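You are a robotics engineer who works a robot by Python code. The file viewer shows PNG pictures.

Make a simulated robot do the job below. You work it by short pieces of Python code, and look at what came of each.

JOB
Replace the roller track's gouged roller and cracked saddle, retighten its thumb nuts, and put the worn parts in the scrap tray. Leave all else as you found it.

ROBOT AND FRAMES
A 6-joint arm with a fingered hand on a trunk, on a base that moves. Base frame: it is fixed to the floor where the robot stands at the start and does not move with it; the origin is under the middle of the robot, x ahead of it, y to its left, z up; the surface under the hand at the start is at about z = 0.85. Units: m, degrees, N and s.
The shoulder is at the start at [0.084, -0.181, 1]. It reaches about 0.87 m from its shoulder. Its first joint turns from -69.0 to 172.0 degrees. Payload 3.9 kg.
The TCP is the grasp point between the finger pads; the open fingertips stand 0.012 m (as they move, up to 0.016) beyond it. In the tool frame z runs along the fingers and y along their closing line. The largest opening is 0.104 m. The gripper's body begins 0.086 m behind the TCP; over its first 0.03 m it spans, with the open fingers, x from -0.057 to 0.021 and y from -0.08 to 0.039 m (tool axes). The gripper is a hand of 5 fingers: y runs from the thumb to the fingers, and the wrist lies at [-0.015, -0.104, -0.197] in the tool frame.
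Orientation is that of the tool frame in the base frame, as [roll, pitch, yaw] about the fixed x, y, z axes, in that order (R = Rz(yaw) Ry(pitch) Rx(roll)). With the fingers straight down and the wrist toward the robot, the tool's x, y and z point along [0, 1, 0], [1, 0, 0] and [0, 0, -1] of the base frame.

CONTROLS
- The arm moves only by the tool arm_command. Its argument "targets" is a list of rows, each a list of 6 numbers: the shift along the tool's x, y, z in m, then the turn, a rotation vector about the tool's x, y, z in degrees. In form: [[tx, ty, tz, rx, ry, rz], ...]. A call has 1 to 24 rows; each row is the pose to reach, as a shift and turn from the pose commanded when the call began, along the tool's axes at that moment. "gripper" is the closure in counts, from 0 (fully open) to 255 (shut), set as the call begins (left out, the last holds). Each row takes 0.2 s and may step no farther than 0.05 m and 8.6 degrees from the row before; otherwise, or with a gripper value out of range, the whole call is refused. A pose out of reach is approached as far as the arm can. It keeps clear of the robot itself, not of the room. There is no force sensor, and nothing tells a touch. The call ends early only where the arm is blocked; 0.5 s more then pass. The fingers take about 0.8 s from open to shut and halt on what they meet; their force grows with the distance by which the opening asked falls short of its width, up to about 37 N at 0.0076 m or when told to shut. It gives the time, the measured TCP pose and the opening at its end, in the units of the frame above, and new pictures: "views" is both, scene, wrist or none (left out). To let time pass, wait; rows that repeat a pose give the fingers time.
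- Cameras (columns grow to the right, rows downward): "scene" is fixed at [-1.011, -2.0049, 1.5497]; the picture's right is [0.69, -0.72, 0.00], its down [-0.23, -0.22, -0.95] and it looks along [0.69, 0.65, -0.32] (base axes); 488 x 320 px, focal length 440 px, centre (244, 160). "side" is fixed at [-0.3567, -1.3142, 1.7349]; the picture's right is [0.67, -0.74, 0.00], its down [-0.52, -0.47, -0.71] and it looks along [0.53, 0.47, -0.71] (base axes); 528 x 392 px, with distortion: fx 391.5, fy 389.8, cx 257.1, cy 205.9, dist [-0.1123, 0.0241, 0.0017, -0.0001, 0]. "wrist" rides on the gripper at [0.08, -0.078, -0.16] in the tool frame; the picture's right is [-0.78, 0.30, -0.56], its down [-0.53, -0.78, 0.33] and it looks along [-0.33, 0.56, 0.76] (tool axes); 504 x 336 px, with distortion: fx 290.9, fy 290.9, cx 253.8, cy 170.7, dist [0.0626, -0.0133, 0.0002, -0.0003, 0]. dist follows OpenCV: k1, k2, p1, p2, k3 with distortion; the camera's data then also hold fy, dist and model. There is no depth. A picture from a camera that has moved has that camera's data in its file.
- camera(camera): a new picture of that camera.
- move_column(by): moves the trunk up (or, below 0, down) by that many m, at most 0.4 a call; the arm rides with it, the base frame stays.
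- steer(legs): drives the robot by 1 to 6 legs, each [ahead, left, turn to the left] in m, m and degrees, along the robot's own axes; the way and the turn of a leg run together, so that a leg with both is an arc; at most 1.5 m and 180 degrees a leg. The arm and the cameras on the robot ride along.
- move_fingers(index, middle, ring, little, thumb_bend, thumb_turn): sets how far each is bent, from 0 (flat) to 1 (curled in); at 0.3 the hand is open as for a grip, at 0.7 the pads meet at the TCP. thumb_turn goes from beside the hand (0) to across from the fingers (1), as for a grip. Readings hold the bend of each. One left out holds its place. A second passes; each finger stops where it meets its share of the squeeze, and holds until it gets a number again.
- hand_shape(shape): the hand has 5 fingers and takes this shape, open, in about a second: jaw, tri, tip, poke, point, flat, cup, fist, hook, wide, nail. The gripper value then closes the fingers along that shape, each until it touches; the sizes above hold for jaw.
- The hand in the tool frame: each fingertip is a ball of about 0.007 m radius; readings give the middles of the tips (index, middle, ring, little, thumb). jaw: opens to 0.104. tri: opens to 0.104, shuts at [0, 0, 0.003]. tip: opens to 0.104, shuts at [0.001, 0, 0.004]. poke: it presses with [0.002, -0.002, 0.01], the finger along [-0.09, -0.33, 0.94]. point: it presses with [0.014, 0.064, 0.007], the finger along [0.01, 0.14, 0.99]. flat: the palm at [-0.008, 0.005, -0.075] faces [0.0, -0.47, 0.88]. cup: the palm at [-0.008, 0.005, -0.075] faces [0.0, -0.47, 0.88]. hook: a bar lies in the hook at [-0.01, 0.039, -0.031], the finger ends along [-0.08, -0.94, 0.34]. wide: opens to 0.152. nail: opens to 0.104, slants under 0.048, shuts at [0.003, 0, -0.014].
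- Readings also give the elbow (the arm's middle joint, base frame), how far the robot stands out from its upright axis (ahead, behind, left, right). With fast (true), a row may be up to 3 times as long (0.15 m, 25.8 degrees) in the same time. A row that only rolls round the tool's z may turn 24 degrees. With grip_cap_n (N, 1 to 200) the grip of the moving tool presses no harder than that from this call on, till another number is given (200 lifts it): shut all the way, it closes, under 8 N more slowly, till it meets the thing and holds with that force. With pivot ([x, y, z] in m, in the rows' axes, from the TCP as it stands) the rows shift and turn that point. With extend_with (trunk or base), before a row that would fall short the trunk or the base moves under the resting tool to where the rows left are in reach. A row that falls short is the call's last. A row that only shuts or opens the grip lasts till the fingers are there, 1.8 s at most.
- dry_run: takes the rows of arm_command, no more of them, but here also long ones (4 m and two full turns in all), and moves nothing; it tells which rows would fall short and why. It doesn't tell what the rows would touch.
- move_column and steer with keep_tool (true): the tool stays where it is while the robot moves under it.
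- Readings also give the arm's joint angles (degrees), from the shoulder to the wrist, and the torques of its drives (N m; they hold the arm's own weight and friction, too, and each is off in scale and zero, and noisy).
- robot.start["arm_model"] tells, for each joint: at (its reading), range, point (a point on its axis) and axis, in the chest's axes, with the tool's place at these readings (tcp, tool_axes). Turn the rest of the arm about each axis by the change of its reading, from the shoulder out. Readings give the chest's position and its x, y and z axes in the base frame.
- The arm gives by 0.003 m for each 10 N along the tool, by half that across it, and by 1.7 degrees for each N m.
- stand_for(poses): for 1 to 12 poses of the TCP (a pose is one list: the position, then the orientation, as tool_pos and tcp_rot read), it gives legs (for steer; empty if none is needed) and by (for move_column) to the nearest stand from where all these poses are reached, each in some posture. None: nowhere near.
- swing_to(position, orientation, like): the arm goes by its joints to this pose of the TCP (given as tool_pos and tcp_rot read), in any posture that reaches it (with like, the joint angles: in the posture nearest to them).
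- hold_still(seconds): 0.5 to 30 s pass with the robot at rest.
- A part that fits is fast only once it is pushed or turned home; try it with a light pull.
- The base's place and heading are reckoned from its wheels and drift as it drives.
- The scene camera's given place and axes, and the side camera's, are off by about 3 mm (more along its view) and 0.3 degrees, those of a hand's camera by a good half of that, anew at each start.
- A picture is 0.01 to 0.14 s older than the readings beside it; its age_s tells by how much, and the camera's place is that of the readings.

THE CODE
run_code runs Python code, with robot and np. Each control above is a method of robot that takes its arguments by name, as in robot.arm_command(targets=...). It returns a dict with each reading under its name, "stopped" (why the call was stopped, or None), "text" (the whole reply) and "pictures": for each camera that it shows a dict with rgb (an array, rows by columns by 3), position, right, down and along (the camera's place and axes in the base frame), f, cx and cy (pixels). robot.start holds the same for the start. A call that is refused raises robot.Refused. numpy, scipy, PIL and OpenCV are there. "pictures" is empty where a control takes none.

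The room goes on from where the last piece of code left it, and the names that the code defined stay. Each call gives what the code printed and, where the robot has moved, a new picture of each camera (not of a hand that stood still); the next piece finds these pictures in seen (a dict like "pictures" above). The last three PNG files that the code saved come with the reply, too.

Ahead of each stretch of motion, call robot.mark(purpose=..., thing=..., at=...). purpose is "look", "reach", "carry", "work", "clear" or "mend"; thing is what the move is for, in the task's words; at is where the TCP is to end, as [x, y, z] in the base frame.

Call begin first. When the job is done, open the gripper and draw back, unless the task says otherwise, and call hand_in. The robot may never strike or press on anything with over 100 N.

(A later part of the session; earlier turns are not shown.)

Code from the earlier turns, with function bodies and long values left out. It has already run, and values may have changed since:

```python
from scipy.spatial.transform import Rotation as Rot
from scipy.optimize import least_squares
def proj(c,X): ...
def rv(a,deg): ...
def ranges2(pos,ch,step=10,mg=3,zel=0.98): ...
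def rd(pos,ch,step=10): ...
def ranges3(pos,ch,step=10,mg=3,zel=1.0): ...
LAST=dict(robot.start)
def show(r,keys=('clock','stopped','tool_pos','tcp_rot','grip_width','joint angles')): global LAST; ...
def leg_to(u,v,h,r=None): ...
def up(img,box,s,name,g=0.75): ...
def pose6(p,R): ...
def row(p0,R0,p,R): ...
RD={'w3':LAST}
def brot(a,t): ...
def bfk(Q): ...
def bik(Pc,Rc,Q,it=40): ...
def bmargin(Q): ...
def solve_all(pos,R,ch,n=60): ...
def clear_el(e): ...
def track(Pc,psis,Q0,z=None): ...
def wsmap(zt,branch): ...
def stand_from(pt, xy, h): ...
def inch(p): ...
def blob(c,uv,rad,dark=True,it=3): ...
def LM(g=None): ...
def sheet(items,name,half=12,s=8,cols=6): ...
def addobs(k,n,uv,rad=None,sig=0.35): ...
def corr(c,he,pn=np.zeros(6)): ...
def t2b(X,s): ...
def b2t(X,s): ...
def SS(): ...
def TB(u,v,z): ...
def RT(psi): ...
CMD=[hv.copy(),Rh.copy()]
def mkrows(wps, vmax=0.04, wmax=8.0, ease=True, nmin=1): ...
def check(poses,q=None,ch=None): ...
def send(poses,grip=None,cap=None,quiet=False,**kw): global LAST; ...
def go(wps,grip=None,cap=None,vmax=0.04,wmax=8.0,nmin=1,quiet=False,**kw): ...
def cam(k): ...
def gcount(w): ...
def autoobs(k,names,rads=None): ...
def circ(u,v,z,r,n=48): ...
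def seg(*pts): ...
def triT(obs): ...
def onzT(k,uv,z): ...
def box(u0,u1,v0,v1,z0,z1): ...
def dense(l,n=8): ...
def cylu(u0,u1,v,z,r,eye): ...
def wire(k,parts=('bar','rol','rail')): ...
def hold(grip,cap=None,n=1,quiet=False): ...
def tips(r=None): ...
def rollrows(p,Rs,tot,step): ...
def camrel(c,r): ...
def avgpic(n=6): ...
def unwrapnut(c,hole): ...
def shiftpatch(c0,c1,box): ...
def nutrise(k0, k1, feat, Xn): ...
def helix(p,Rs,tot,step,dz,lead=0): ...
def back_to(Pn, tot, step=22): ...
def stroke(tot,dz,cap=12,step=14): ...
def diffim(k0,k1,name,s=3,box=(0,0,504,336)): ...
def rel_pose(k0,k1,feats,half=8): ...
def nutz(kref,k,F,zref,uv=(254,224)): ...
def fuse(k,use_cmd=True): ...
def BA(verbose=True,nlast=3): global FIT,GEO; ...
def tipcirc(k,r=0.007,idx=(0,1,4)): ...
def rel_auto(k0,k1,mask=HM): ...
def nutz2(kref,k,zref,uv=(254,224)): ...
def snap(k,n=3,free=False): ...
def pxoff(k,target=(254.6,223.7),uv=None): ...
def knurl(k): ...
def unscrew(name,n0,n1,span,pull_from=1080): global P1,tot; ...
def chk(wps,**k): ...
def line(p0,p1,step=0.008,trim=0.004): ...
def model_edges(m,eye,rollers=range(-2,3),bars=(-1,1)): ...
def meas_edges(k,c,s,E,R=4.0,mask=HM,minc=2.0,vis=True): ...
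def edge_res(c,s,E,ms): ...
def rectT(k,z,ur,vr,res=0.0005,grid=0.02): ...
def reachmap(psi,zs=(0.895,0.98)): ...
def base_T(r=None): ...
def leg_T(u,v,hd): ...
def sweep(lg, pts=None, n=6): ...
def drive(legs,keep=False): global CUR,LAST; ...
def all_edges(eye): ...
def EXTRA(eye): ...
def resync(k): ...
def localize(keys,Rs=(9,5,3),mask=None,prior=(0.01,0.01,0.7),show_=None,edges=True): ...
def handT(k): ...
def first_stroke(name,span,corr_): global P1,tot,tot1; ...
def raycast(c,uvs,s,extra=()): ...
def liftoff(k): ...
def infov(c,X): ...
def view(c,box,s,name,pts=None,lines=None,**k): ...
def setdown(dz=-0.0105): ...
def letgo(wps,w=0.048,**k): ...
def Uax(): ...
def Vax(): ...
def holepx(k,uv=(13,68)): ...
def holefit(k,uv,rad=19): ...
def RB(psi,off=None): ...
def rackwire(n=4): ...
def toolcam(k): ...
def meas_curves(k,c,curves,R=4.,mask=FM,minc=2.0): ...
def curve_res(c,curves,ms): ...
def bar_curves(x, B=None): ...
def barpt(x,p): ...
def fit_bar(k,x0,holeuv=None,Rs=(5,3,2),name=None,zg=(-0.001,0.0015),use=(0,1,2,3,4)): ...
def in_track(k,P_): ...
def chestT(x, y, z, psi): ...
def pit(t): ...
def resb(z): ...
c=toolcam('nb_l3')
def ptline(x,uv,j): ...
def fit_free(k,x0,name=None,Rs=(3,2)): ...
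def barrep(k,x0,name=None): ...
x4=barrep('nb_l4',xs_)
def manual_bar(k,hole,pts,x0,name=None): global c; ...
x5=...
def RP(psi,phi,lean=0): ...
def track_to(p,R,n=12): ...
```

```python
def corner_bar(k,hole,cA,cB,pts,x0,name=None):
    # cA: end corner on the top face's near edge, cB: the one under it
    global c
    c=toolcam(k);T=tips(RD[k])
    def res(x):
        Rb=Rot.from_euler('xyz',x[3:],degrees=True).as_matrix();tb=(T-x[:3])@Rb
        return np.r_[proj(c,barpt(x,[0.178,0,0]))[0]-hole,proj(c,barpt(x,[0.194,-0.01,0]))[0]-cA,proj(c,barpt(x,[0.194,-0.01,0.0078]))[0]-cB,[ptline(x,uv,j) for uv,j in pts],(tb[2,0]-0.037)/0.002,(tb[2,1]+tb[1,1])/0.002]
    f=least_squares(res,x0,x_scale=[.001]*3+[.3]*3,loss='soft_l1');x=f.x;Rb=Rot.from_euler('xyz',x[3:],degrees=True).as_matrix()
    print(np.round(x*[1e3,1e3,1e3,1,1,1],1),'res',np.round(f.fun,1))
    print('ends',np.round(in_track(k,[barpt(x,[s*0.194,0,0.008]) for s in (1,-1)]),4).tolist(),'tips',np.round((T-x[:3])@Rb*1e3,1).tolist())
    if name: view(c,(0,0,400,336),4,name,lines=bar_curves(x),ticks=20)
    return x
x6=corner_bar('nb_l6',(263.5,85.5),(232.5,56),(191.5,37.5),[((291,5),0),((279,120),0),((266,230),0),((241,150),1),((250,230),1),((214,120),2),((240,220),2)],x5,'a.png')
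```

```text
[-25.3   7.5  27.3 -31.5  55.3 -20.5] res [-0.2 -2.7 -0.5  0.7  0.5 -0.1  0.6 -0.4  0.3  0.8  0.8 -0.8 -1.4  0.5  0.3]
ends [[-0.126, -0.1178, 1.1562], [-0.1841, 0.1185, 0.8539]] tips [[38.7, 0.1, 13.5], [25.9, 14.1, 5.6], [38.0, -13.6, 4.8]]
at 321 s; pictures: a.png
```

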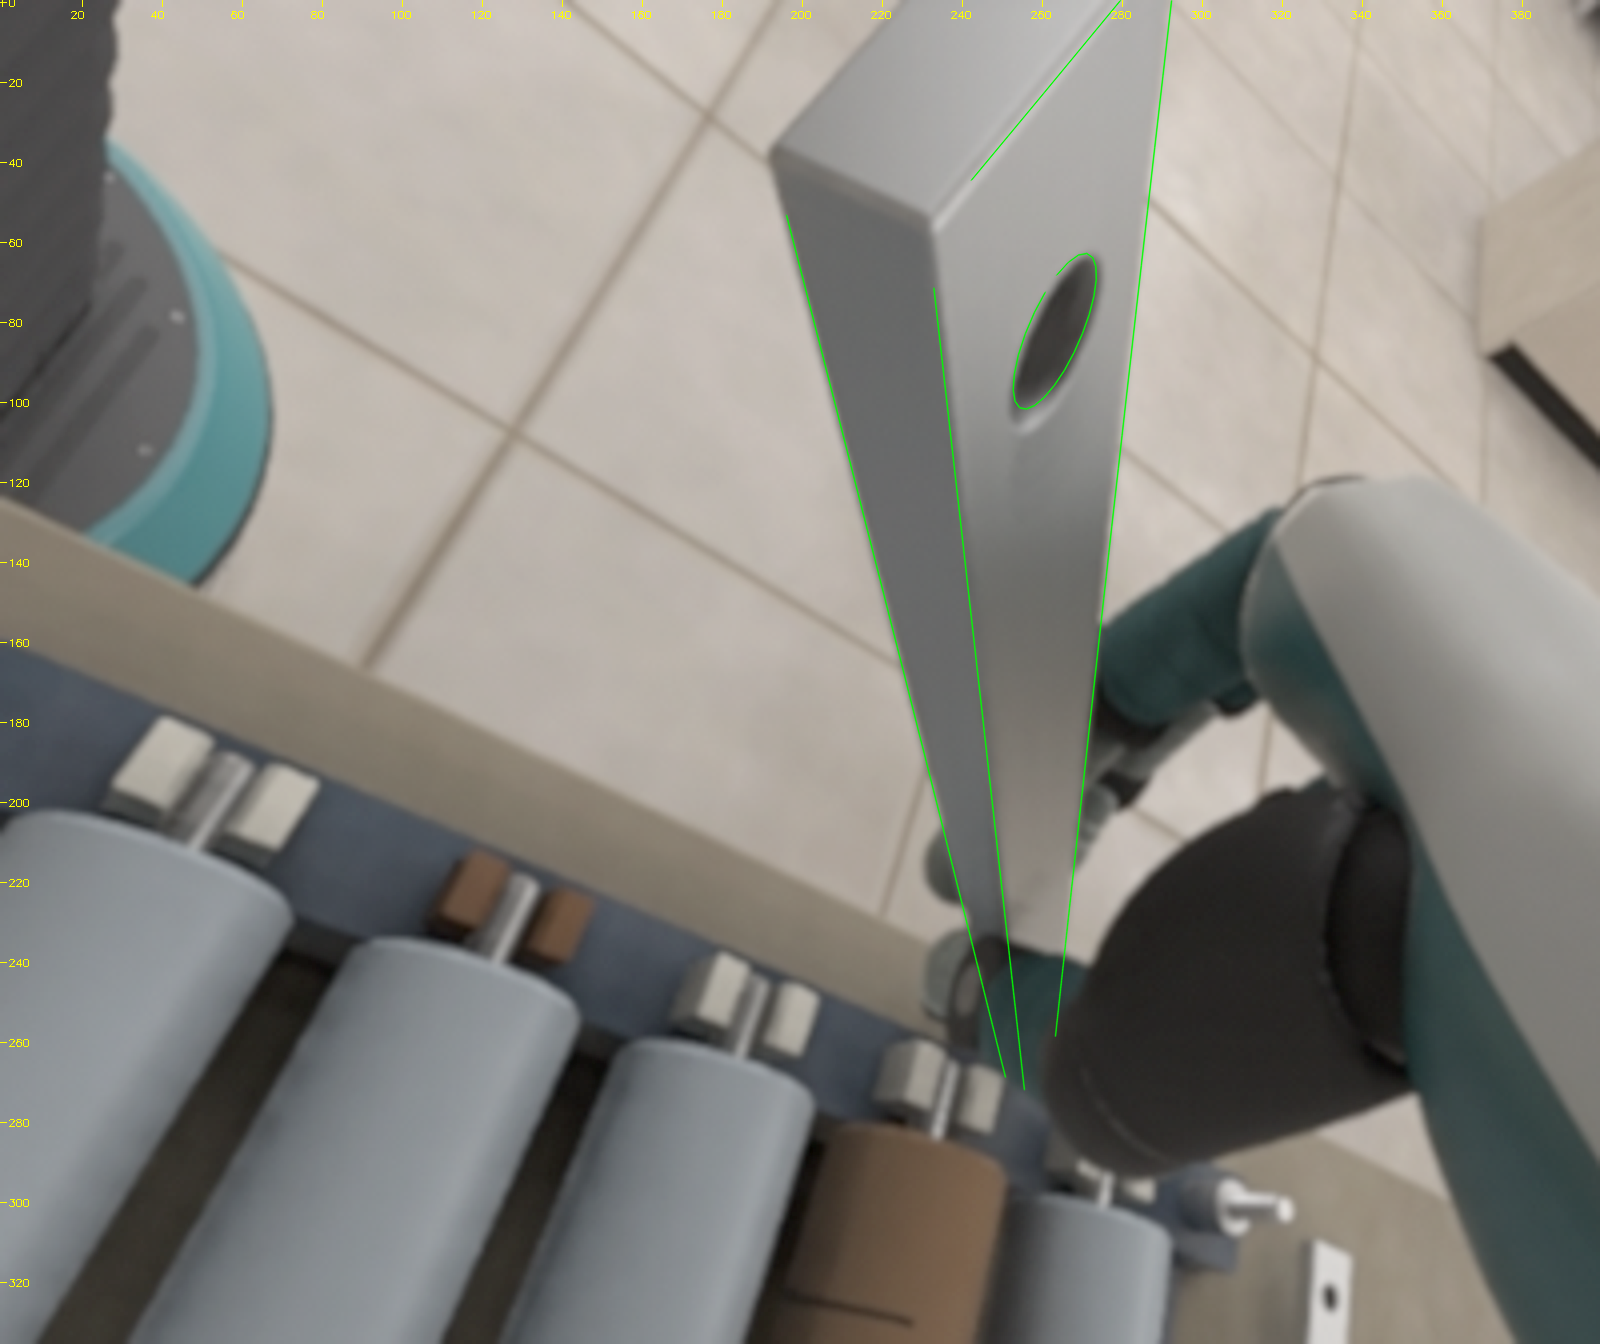

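```python
import inspect
from PIL import Image
s=robot.camera(camera='side')['pictures']['side'];Image.fromarray(s['rgb']).resize((1584,1176),Image.LANCZOS).save('side.png')
s2=robot.camera(camera='scene')['pictures']['scene'];Image.fromarray(s2['rgb']).resize((1464,960),Image.LANCZOS).save('scene.png')
w=robot.camera(camera='wrist')['pictures']['wrist'];Image.fromarray(w['rgb']).resize((1512,1008),Image.LANCZOS).save('wr.png')
print(x6)
```

```text
[ -0.0253   0.0075   0.0273 -31.5312  55.2529 -20.4871]
at 321 s; pictures: side.png, scene.png, wr.png
```

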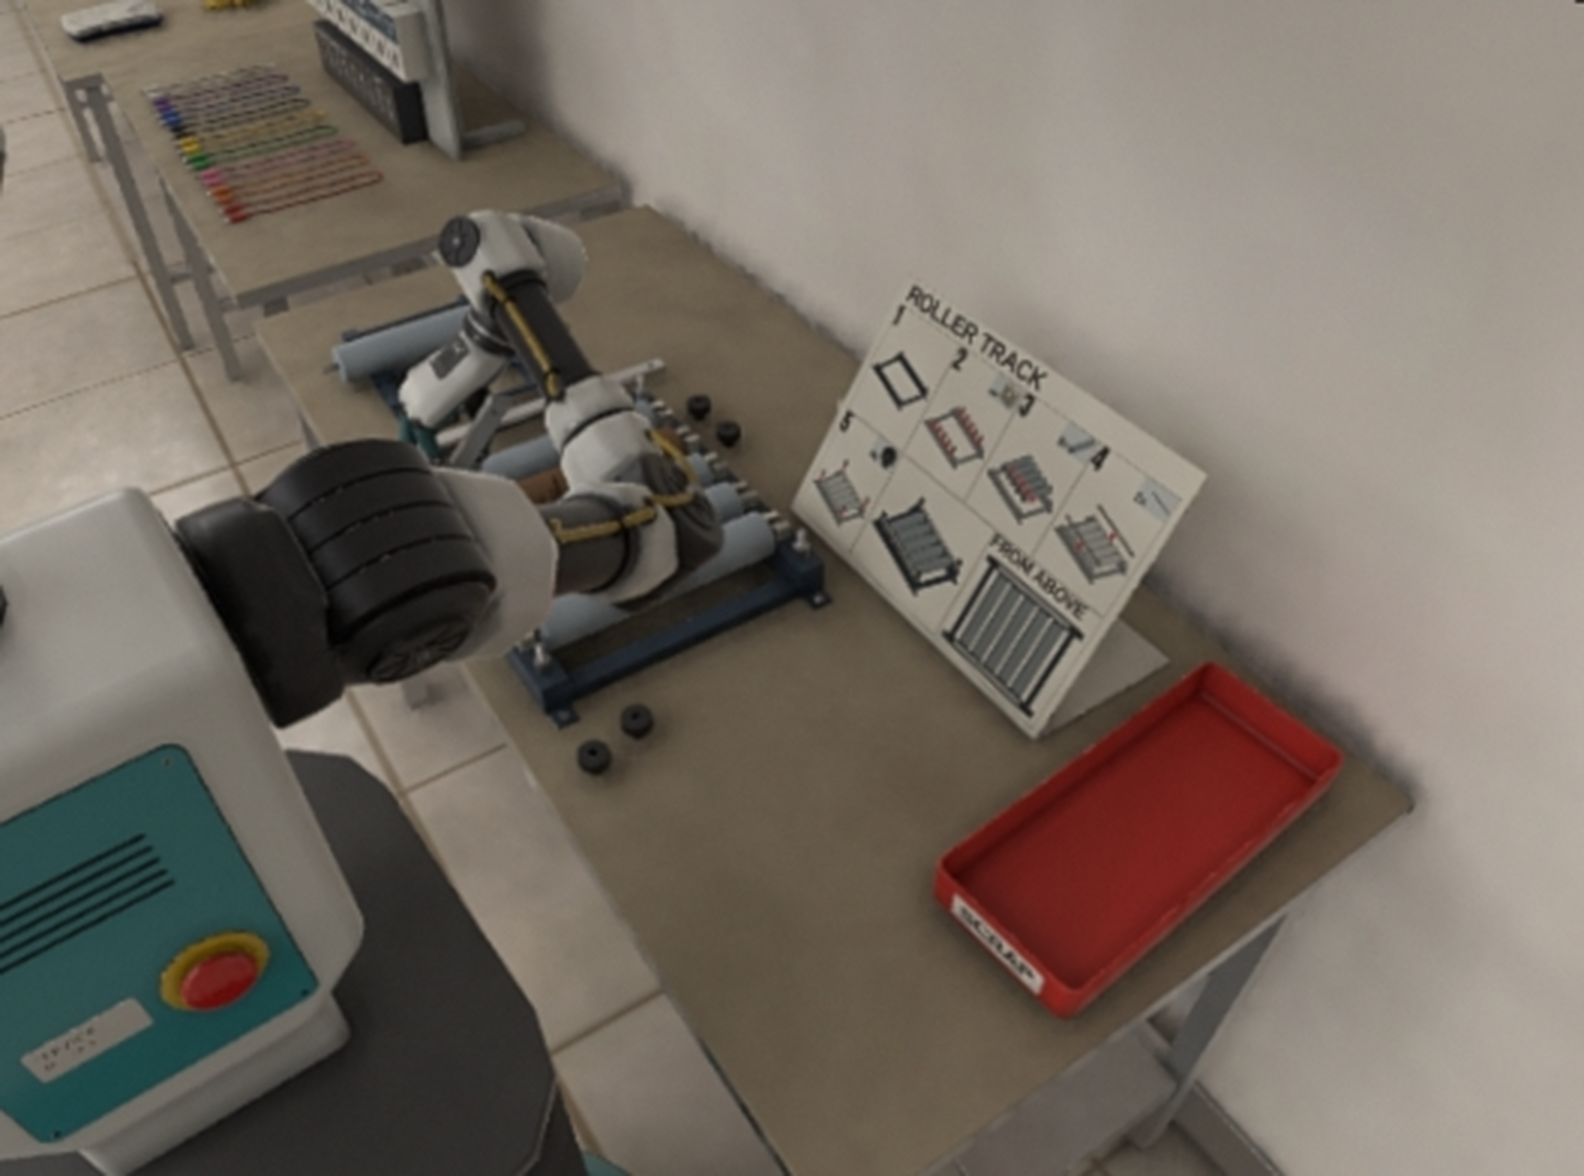

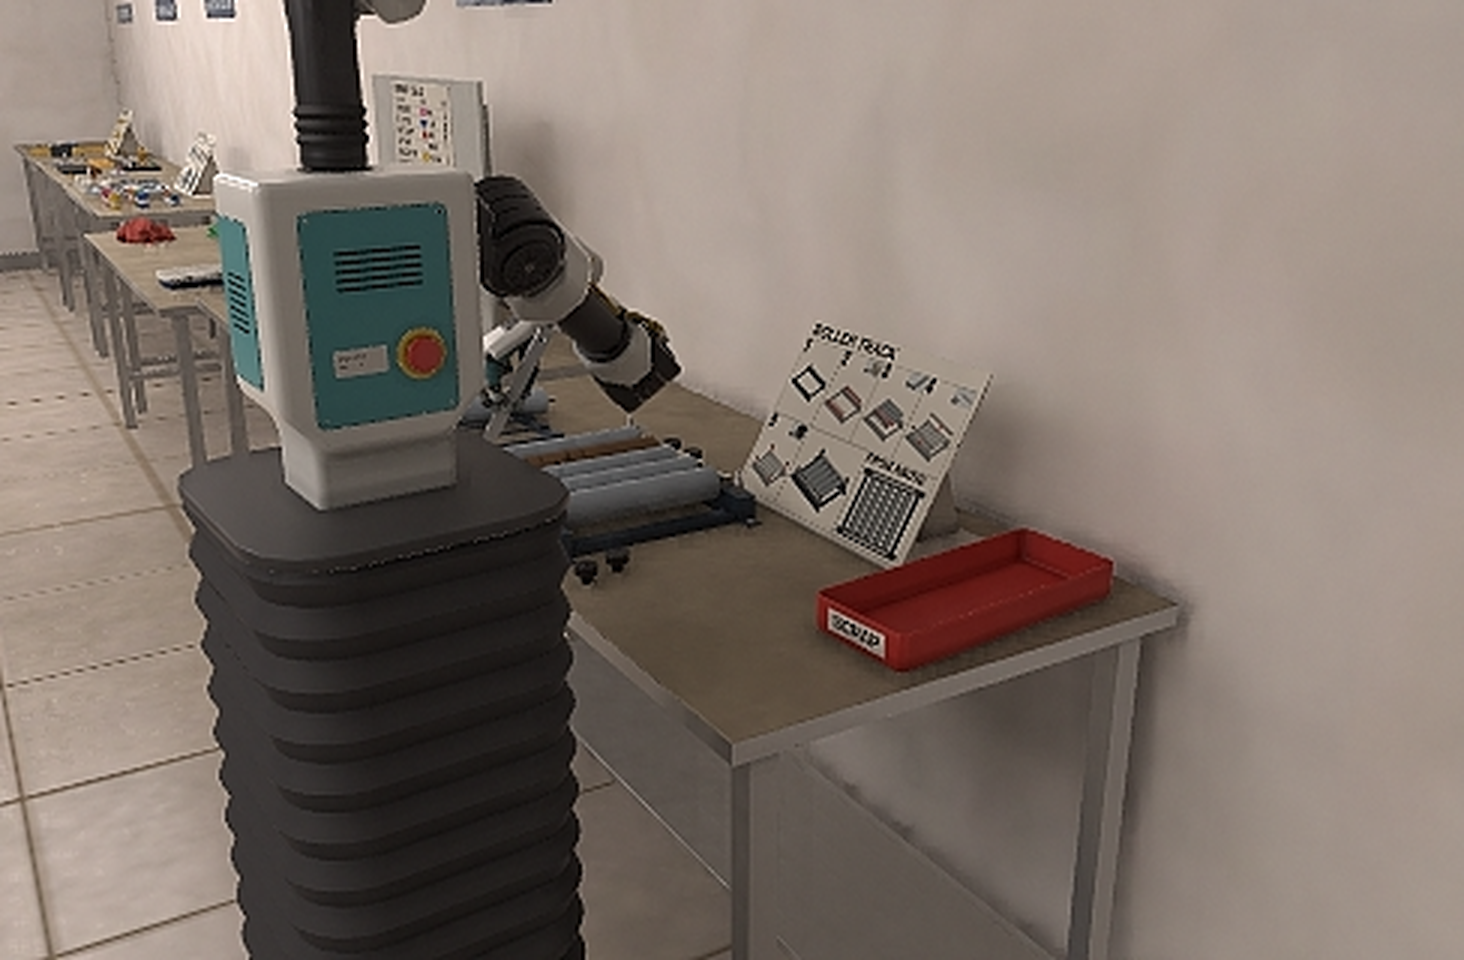

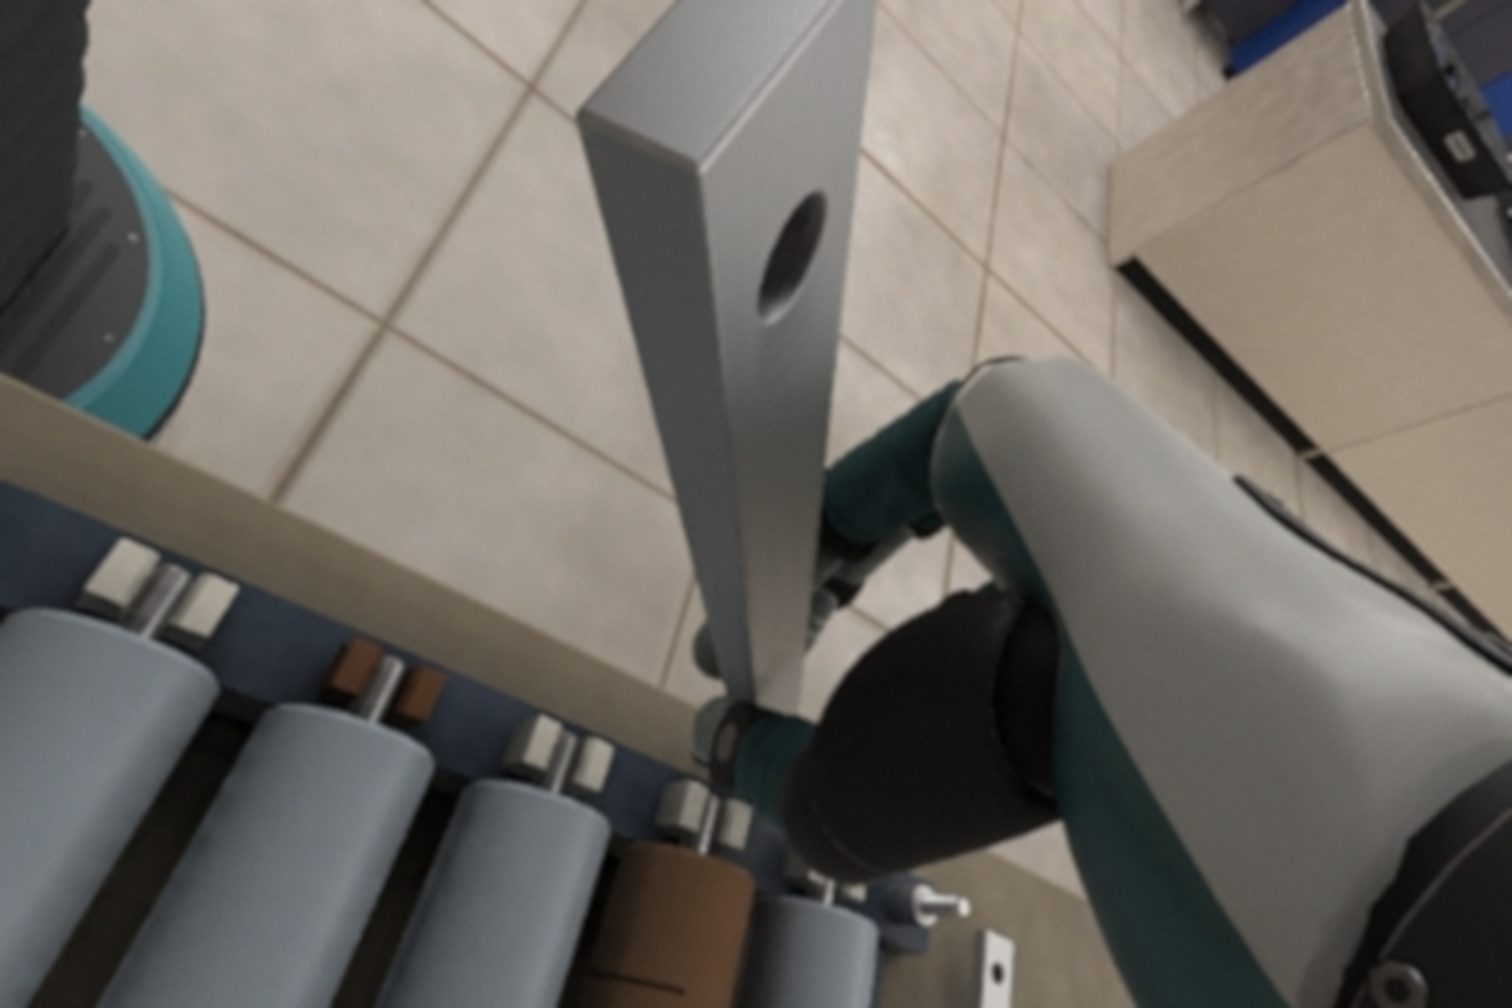

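```python
for (u,v,z,psi,phi) in [(-0.15,-0.02,1.08,160,2),(-0.15,-0.02,1.10,160,4),(-0.15,-0.02,1.14,155,6),(-0.15,-0.02,1.14,150,8),(-0.15,0.0,1.14,150,10),(-0.12,-0.02,1.17,130,12),(-0.06,-0.02,1.17,120,15),(-0.06,-0.02,1.17,120,20)]:
    print((u,v,z,psi,phi),track_to(TB(u,v,z),RP(psi,phi)))
Rb=Rot.from_euler('xyz',x6[3:],degrees=True).as_matrix();ax=Rb[:,1];piv=barpt(x6,[0.032,0,0.005])
def barends(p,R,extra):
    Rr=Rot.from_rotvec(ax*np.radians(extra)).as_matrix()
    E=[piv+Rr@(barpt(x6,[s*0.194,0,0.004])-piv) for s in (1,-1)]
    return np.round(E[0],3),[np.round(b2t(p+R@e,SS()),3) for e in E]
for ex in (0,10,20,30):
    print(ex,barends(TB(-0.15,-0.02,1.10),RP(160,4),ex),barends(TB(-0.15,-0.02,1.14),RP(150,8),ex)[1])
```

```text
(-0.15, -0.02, 1.08, 160, 2) {'margin': 12.0, 'elbow': -0.278, 'err': 0.0, 'q': [30.0, 47.0, 90.0, 82.0, -102.0, -52.0]}
(-0.15, -0.02, 1.1, 160, 4) {'margin': 8.8, 'elbow': -0.278, 'err': 0.0, 'q': [34.0, 47.0, 89.0, 83.0, -106.0, -50.0]}
(-0.15, -0.02, 1.14, 155, 6) {'margin': 7.0, 'elbow': -0.279, 'err': 0.0, 'q': [37.0, 48.0, 90.0, 85.0, -108.0, -41.0]}
(-0.15, -0.02, 1.14, 150, 8) {'margin': 9.1, 'elbow': -0.278, 'err': 0.0, 'q': [36.0, 49.0, 91.0, 85.0, -106.0, -36.0]}
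(-0.15, 0.0, 1.14, 150, 10) {'margin': 4.3, 'elbow': -0.278, 'err': 0.0, 'q': [43.0, 44.0, 83.0, 79.0, -111.0, -39.0]}
(-0.12, -0.02, 1.17, 130, 12) {'margin': 12.2, 'elbow': -0.279, 'err': 0.0, 'q': [33.0, 58.0, 93.0, 88.0, -96.0, -18.0]}
(-0.06, -0.02, 1.17, 120, 15) {'margin': 12.3, 'elbow': -0.279, 'err': 0.0, 'q': [33.0, 63.0, 85.0, 90.0, -92.0, -18.0]}
(-0.06, -0.02, 1.17, 120, 20) {'margin': 12.2, 'elbow': -0.279, 'err': 0.0, 'q': [37.0, 61.0, 79.0, 91.0, -97.0, -18.0]}
0 (array([ 0.082, -0.03 , -0.13 ]), [array([-0.146, -0.098,  1.236]), array([-0.156,  0.101,  0.903])]) [array([-0.155, -0.089,  1.28 ]), array([-0.142,  0.088,  0.936])]
10 (array([ 0.057, -0.037, -0.142]), [array([-0.132, -0.076,  1.245]), array([-0.177,  0.071,  0.889])]) [array([-0.137, -0.07 ,  1.288]), array([-0.168,  0.061,  0.924])]
20 (array([ 0.03 , -0.042, -0.149]), [array([-0.117, -0.052,  1.25 ]), array([-0.197,  0.038,  0.881])]) [array([-0.118, -0.049,  1.291]), array([-0.193,  0.032,  0.919])]
30 (array([ 0.002, -0.046, -0.151]), [array([-0.104, -0.028,  1.251]), array([-0.215,  0.003,  0.88 ])]) [array([-0.101, -0.026,  1.29 ]), array([-0.218,  0.001,  0.921])]
at 321 s; pictures: none, as the robot has not moved
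```

```python
robot.mark(purpose='mend',thing='near keeper bar',at=TB(-0.145,-0.02,1.135).tolist())
go([(TB(-0.148,-0.02,1.08),RP(163,1)),(TB(-0.143,-0.02,1.135),RP(153,7))],vmax=0.015,wmax=3)
snap('nb_l7');print(LAST['bend'],tips())
view(cam('nb_l7'),(0,0,504,336),3,'a.png',ticks=20)
```

```text
t 323.6 stop None dp mm [-0.  -1.8 -0.1] dr [0.  0.6 0.2] w 0.0065 at [-0.1426 -0.0217  1.1349]
[0.72, 0.71, 1.0, 1.0, 0.68, 1.0] [[ 0.0099 -0.0013  0.0012]
 [-0.0089  0.0066  0.001 ]
 [-0.0001 -0.0002 -0.0013]]
at 324 s; pictures: scene, wrist, side, a.png
```

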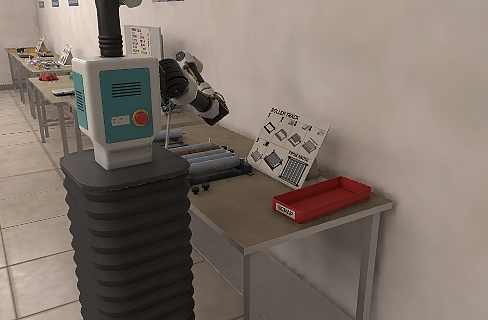

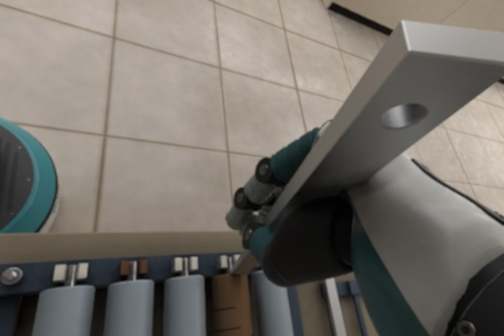

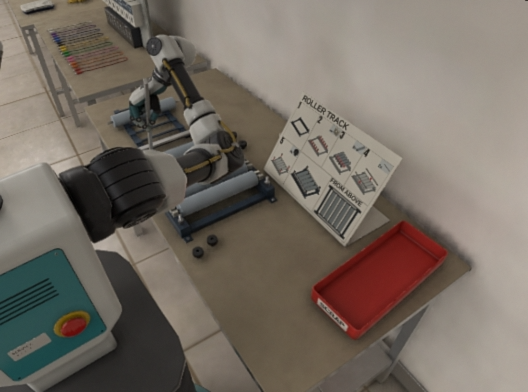

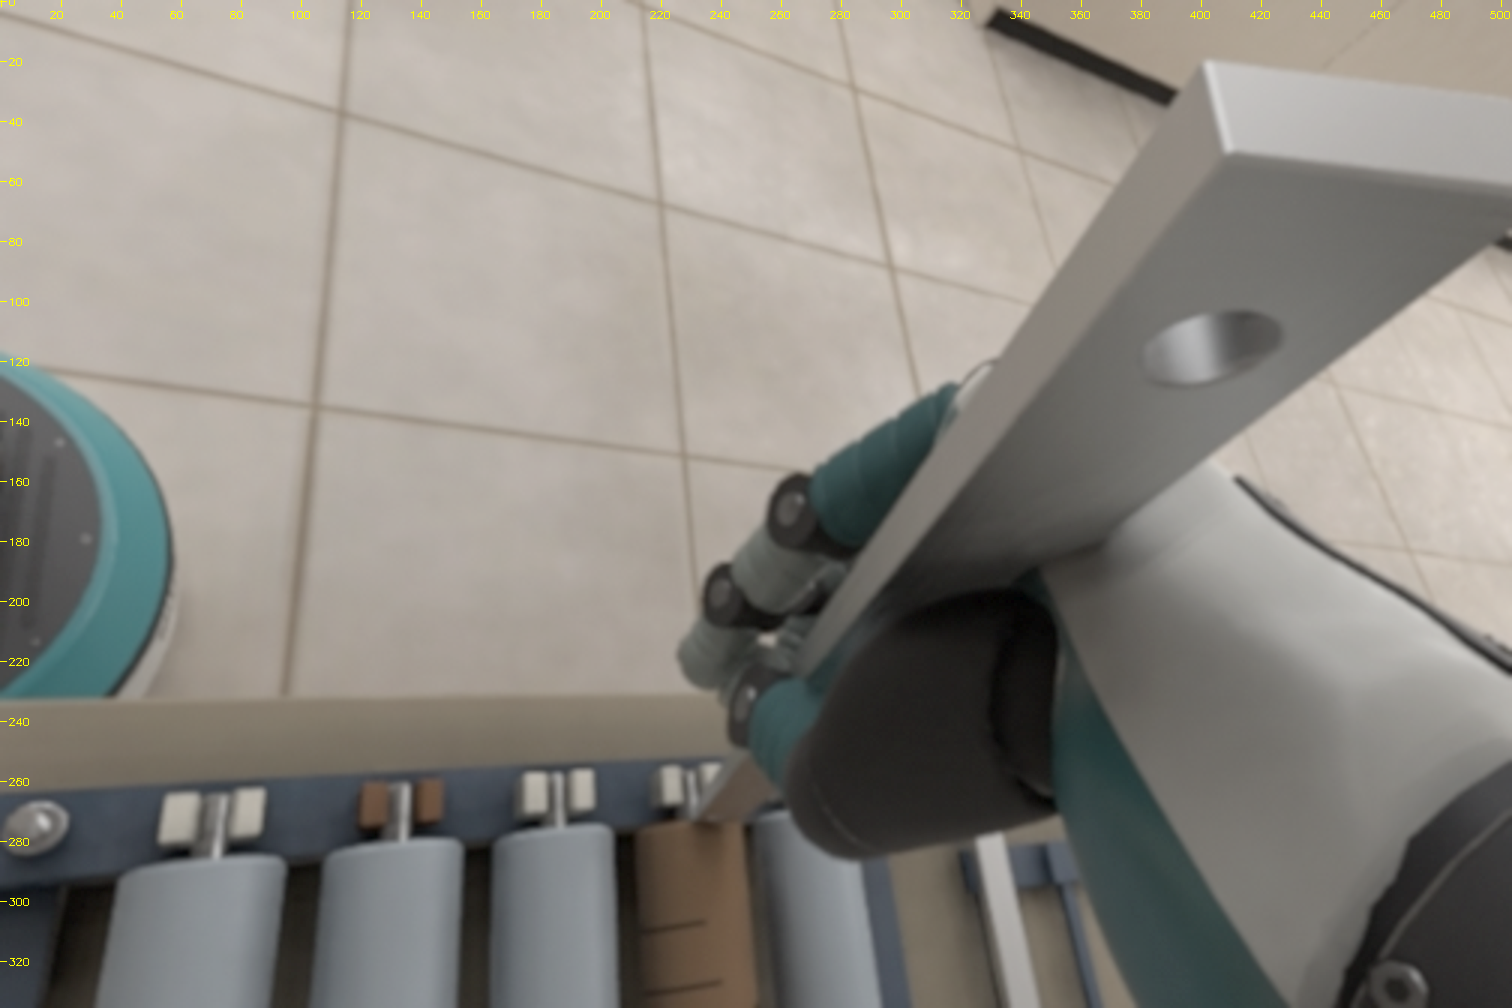

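```python
ss=[robot.camera(camera='side')['pictures']['side'] for i in range(4)];s=dict(ss[-1]);s['rgb']=np.mean([q['rgb'] for q in ss],0).astype(np.uint8)
Image.fromarray(s['rgb'][40:220,90:260]).resize((1190,1260),Image.LANCZOS).save('side.png')
ss=[robot.camera(camera='scene')['pictures']['scene'] for i in range(4)];s2=dict(ss[-1]);s2['rgb']=np.mean([q['rgb'] for q in ss],0).astype(np.uint8)
Image.fromarray(s2['rgb'][60:190,140:260]).resize((1080,1170),Image.LANCZOS).save('scene.png')
view(cam('nb_l7'),(200,150,330,300),9,'a.png',ticks=10)
print(LAST['text'])
```

```text
clock: 323.6
tool_pos: [0.1145, -0.4879, 1.1349]
tcp_rot: [179.5, -7.4, -132.1]
grip_width: 0.0065
shape: tri
bend: [0.72, 0.71, 1.0, 1.0, 0.68, 1.0]
fingertips: [[0.0099, -0.0013, 0.0012], [-0.0089, 0.0066, 0.001], [-0.0252, -0.0041, -0.0649], [-0.0373, -0.0048, -0.071], [-0.0001, -0.0002, -0.0013]]
joint angles: [36.5, 49.5, 0.0, 89.9, 86.3, -106.8, -39.8]
joint torques: [13.6, 10.21, -0.02, 3.84, -0.57, 0.58, -0.01]
elbow: [0.0889, -0.7869, 1.1963]
joints allow a turn about the tool's z of: [90.0, -10.0]
trunk travel left (down, up): [-0.454, 0.003]
robot x, y, heading: [-0.367, -0.8579, 78.6]
stands out: [0.534, 0.291, 0.286, 0.563]
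chest position: [-0.3688, -0.8883, 1.3503]
chest axes: [[0.1985, 0.9801, -0.0009], [-0.9801, 0.1985, 0.0036], [0.0037, 0.0002, 1.0]]
at 324 s; pictures: side.png, scene.png, a.png
```

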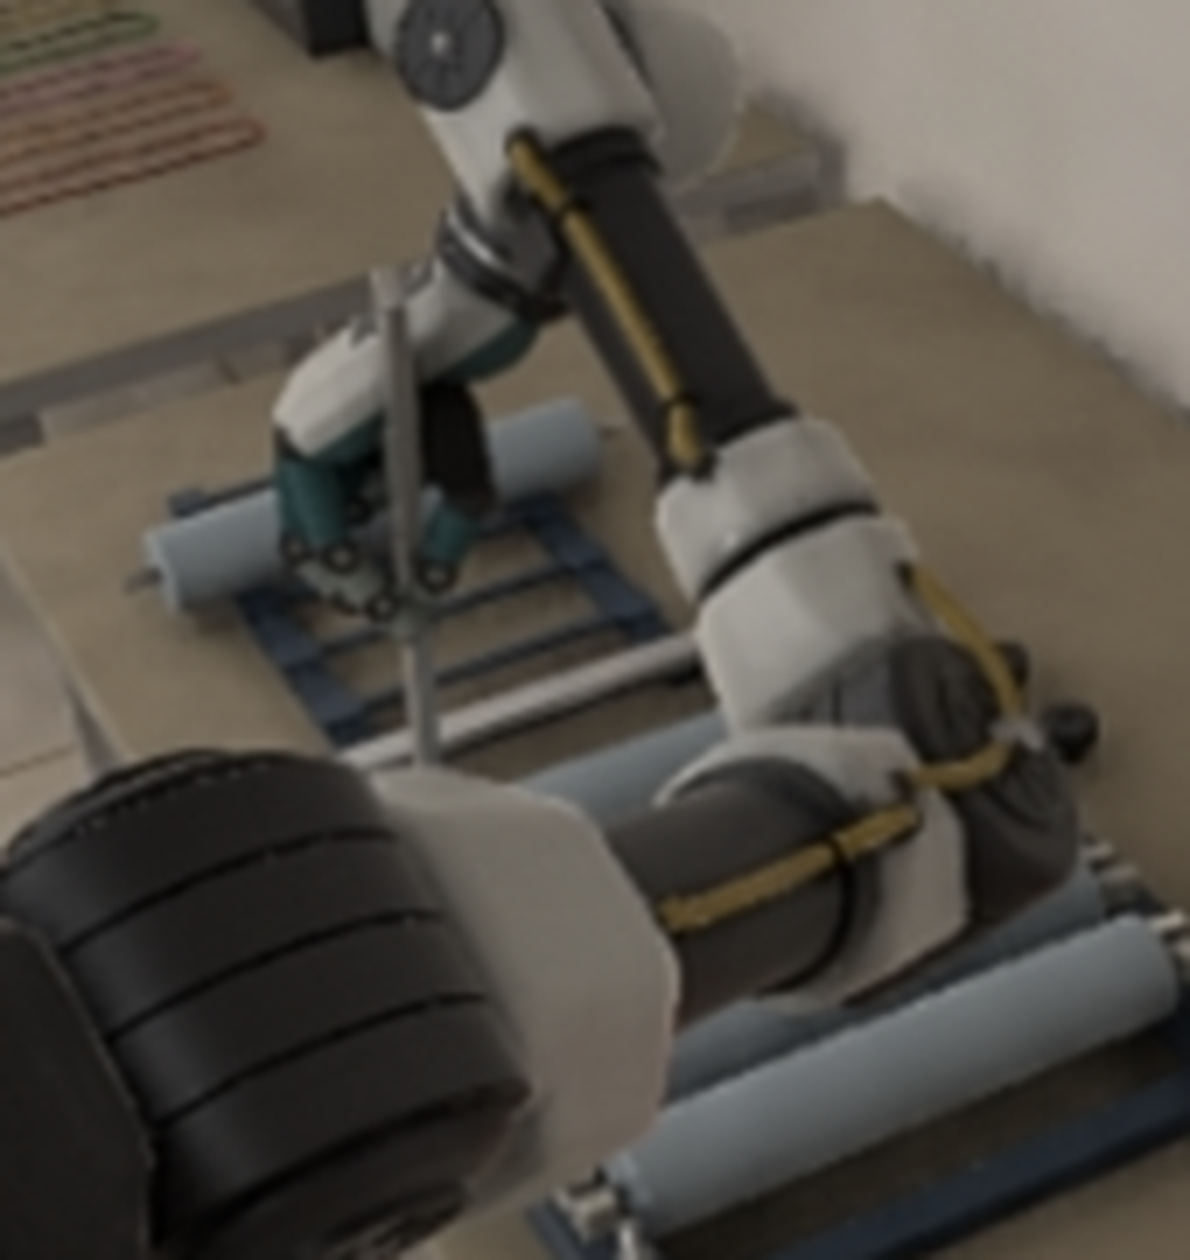

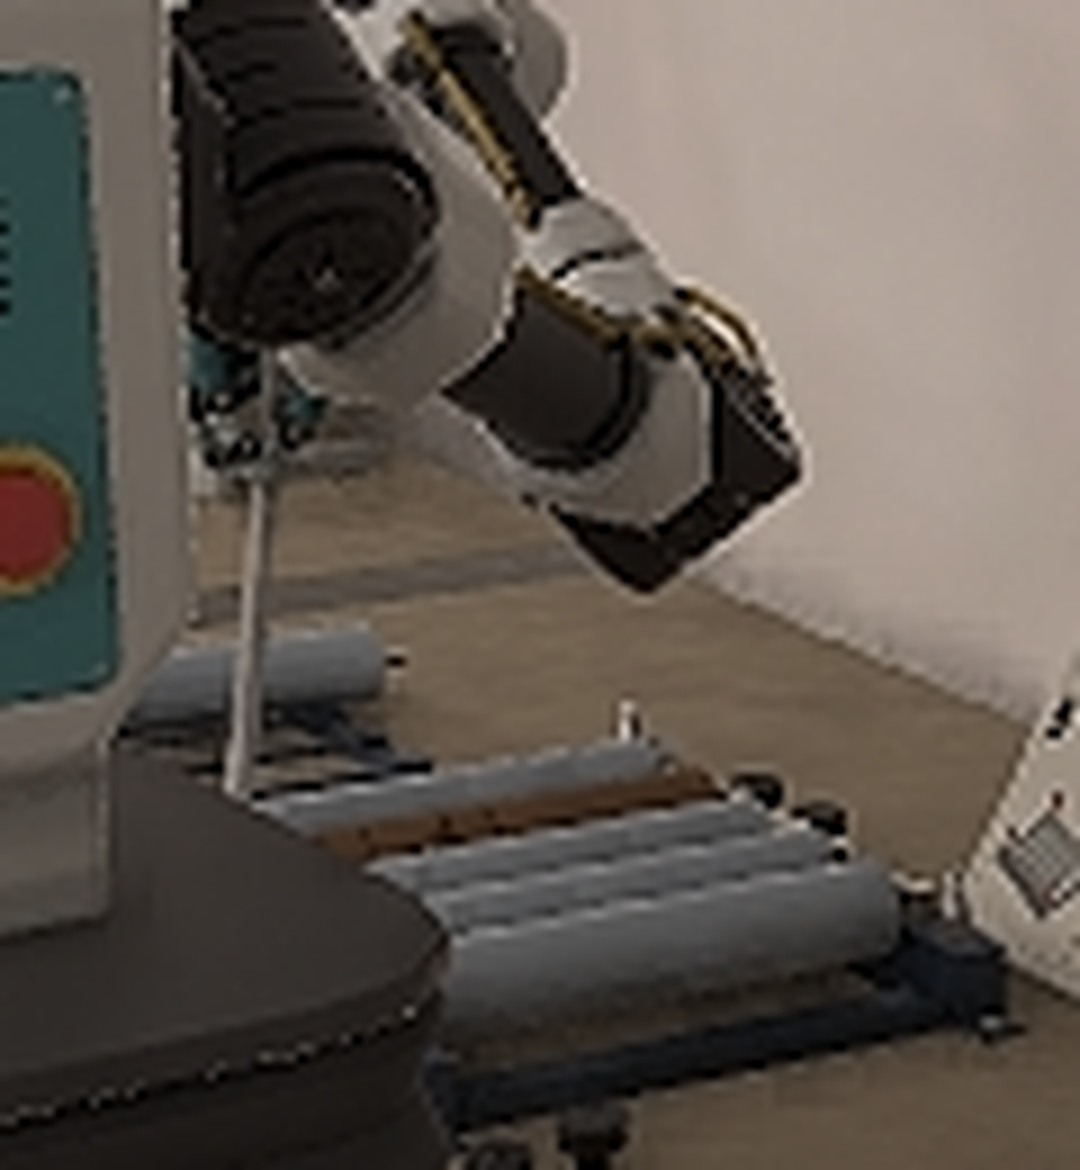

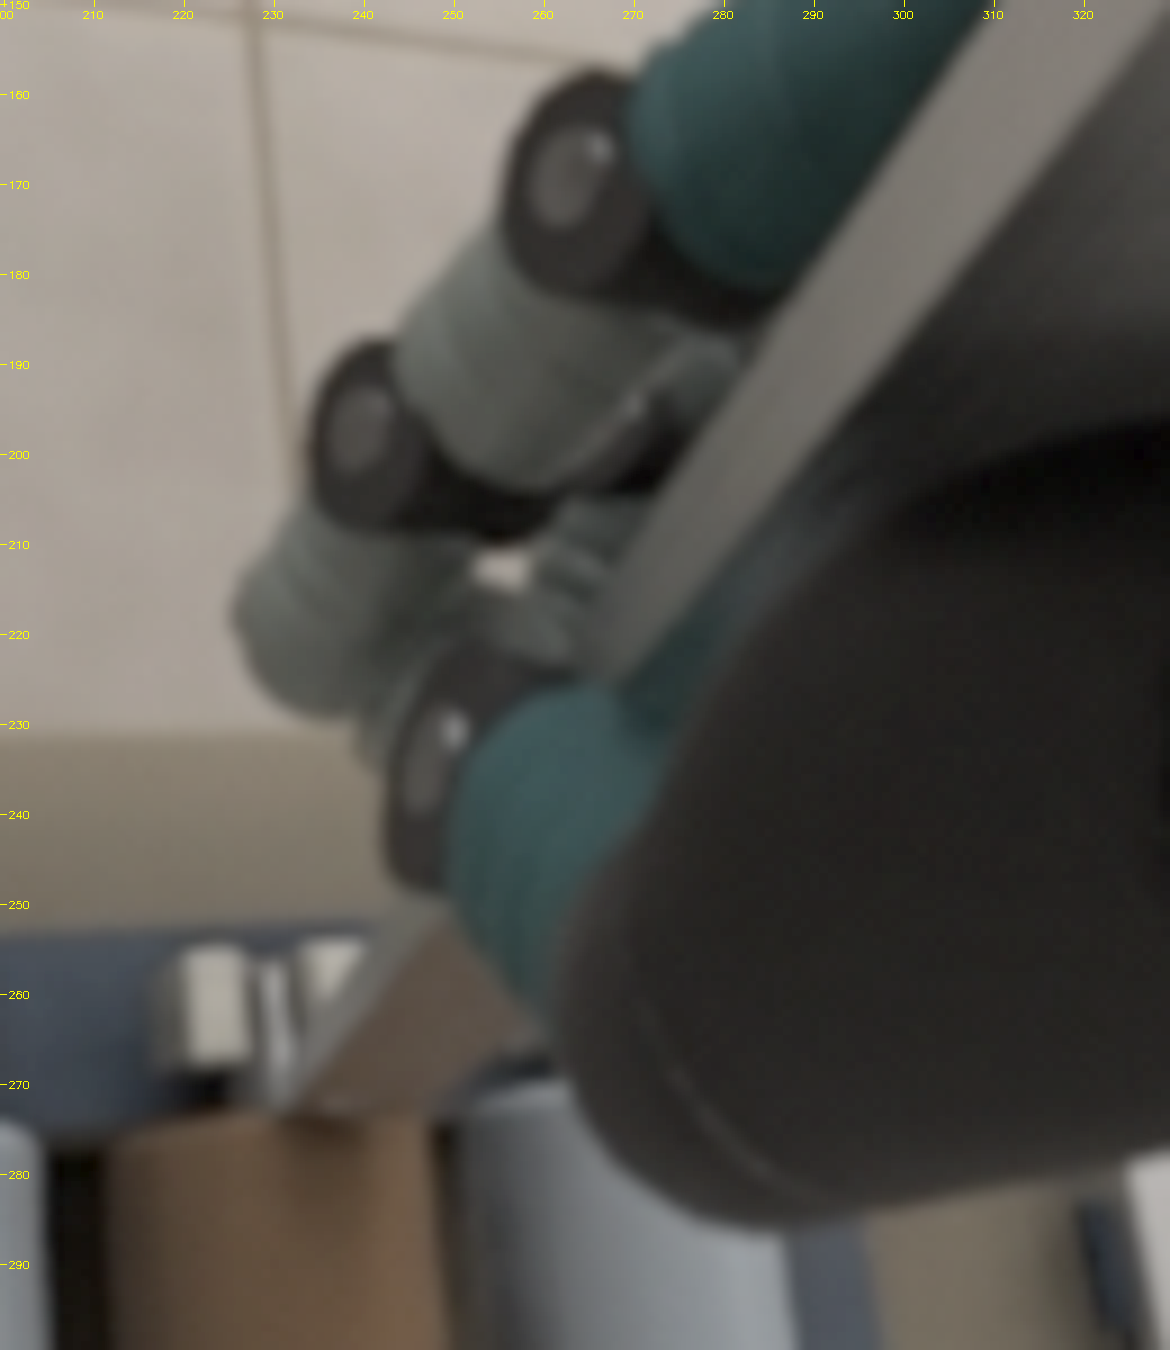

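```python
k='nb_l7';c=toolcam(k)
def res(x):
    return np.r_[proj(c,barpt(x,[0.178,0,0]))[0]-[404,115.8],proj(c,barpt(x,[0.194,-0.01,0]))[0]-[408.5,50.5],proj(c,barpt(x,[0.194,-0.01,0.0078]))[0]-[402,20.3],
      [ptline(x,uv,j) for uv,j in [((328,150),1),((296,191),1),((272,221),1),((235,270),1),((308.5,150),2),((275,199),2),((243,250),2),((404,150),0),((490,79),0)]]]
f=least_squares(res,[-0.01,0,0.03,-70,70,-20],x_scale=[.001]*3+[.3]*3,loss='soft_l1');x7=f.x;print(np.round(x7,4),np.round(f.fun,1))
Rb=Rot.from_euler('xyz',x7[3:],degrees=True).as_matrix();print(Rb.round(3));print(np.round((tips()-x7[:3])@Rb*1e3,1))
print(np.round(in_track(k,[barpt(x7,[s*0.194,y,0.004]) for s in (1,-1) for y in (-0.01,0.01)]),4))
view(c,(200,0,504,300),4,'a.png',lines=bar_curves(x7)+[np.array([barpt(x7,[-0.194,y,0]) for y in (-0.01,0,0.01)])],ticks=20)
```

```text
[ -0.0293  -0.0081   0.0309 -81.0761  66.3852 -11.0741] [-1.5 -1.8  0.6 -0.3 -3.   0.1  0.3  0.   0.4 -0.5  1.   1.2 -0.8 -0.2  1.5]
[[ 0.393 -0.859  0.329]
 [-0.077  0.326  0.942]
 [-0.916 -0.396  0.062]]
[[ 42.1 -19.7  17.5]
 [ 34.3  -0.9  18.7]
 [ 40.4  -9.8  15.1]]
[[-0.1387 -0.0664  1.2839]
 [-0.1364 -0.0474  1.2896]
 [-0.1204  0.0429  0.912 ]
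 [-0.1181  0.0619  0.9177]]
at 324 s; pictures: a.png
```

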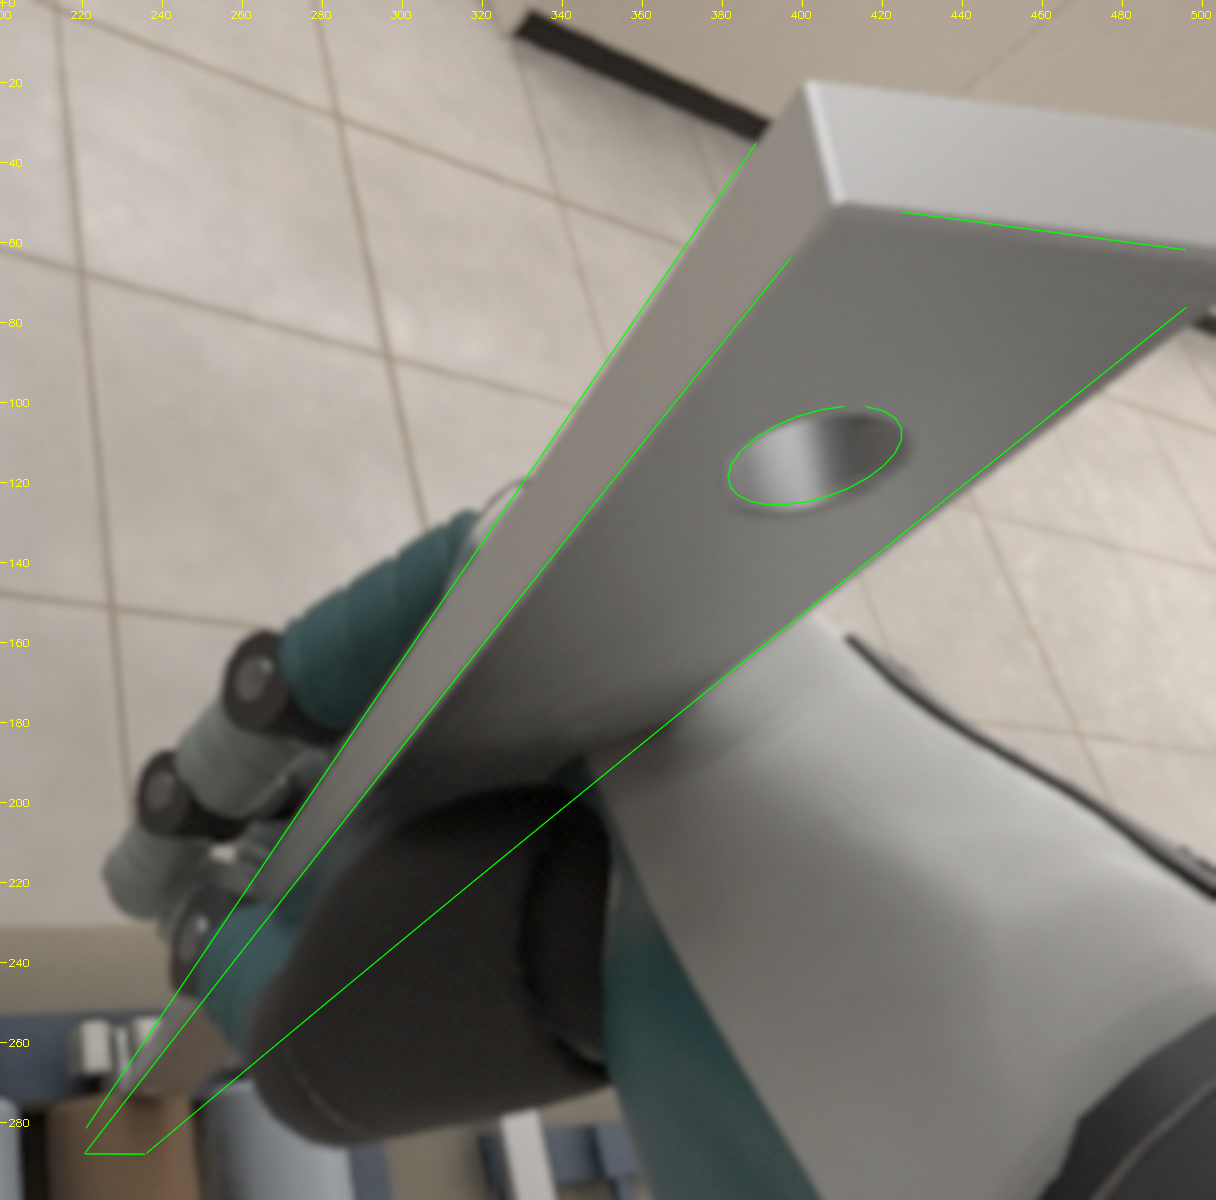

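```python
view(c,(215,240,275,290),20,'b.png',ticks=5)
def fit7(lowend):
    def res(x):
        r=np.r_[proj(c,barpt(x,[0.178,0,0]))[0]-[404,115.5],proj(c,barpt(x,[0.194,-0.01,0]))[0]-[408.5,50.5],proj(c,barpt(x,[0.194,-0.01,0.008]))[0]-[401.3,19.8],
      [ptline(x,uv,j) for uv,j in [((328,150),1),((296,191),1),((272,221),1),((235,269),1),((246,255),1),((308.5,150),2),((275,199),2),((243,250),2),((404,151),0),((490,81),0),((249,271),0),((257,265),0)]]]
        if lowend: r=np.r_[r,proj(c,barpt(x,[-0.194,-0.01,0]))[0]-[232,273]]
        return r
    f=least_squares(res,x7,x_scale=[.001]*3+[.3]*3,loss='soft_l1');x=f.x;print(np.round(x,4),np.round(f.fun,1))
    Rb=Rot.from_euler('xyz',x[3:],degrees=True).as_matrix();print(np.round((tips()-x[:3])@Rb*1e3,1))
    print(np.round(in_track(k,[barpt(x,[s*0.194,y,0.004]) for s in (1,-1) for y in (-0.01,0.01)]),4));return x
xa=fit7(False);xb=fit7(True)
view(c,(200,0,504,300),4,'a.png',lines=bar_curves(xa)+[np.array([barpt(xa,[-0.194,y,0]) for y in (-0.01,0,0.01)])],ticks=20)
print(FIT.keys(),FIT['S'])
```

```text
[ -0.0309  -0.0005   0.0291 -86.8145  65.2051 -16.5155] [ 0.1 -2.5  0.2  0.9 -1.5 -0.6  0.1 -0.4 -0.2 -0.8 -0.8  1.4  1.5 -0.6 -1.1  1.7  0.9  0.6]
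[[ 41.8 -23.4  12.2]
 [ 33.5  -4.8  13.4]
 [ 39.9 -13.5   9.8]]
[[-0.1384 -0.0667  1.284 ]
 [-0.1358 -0.0478  1.2902]
 [-0.133   0.0534  0.9151]
 [-0.1304  0.0723  0.9213]]
[ -0.0321   0.0025   0.0283 -89.0985  64.6107 -18.1735] [ 0.6 -3.2 -0.4  0.9 -1.1 -0.7  0.1 -0.3  0.  -0.4 -0.5  1.9  2.1  0.1 -1.1  2.1  0.3 -0.1 -0.6  0.1]
[[ 42.1 -25.3   9.9]
 [ 33.5  -6.9  11.3]
 [ 40.1 -15.4   7.7]]
[[-0.1386 -0.0664  1.2839]
 [-0.1358 -0.0477  1.2903]
 [-0.1372  0.0582  0.9165]
 [-0.1343  0.077   0.9229]]
dict_keys(['he', 'S', 'P']) {0: array([0.0018, 0.0047, 0.057 ]), 1: array([-0.0006,  0.0039, -0.1902]), 2: array([-0.0015,  0.0048, -0.1725]), 3: array([-0.0017, -0.0025, -0.4744]), 4: array([-0.0045, -0.0034, -0.478 ]), 5: array([-0.0035, -0.0048, -0.4794])}
at 324 s; pictures: b.png, a.png
```

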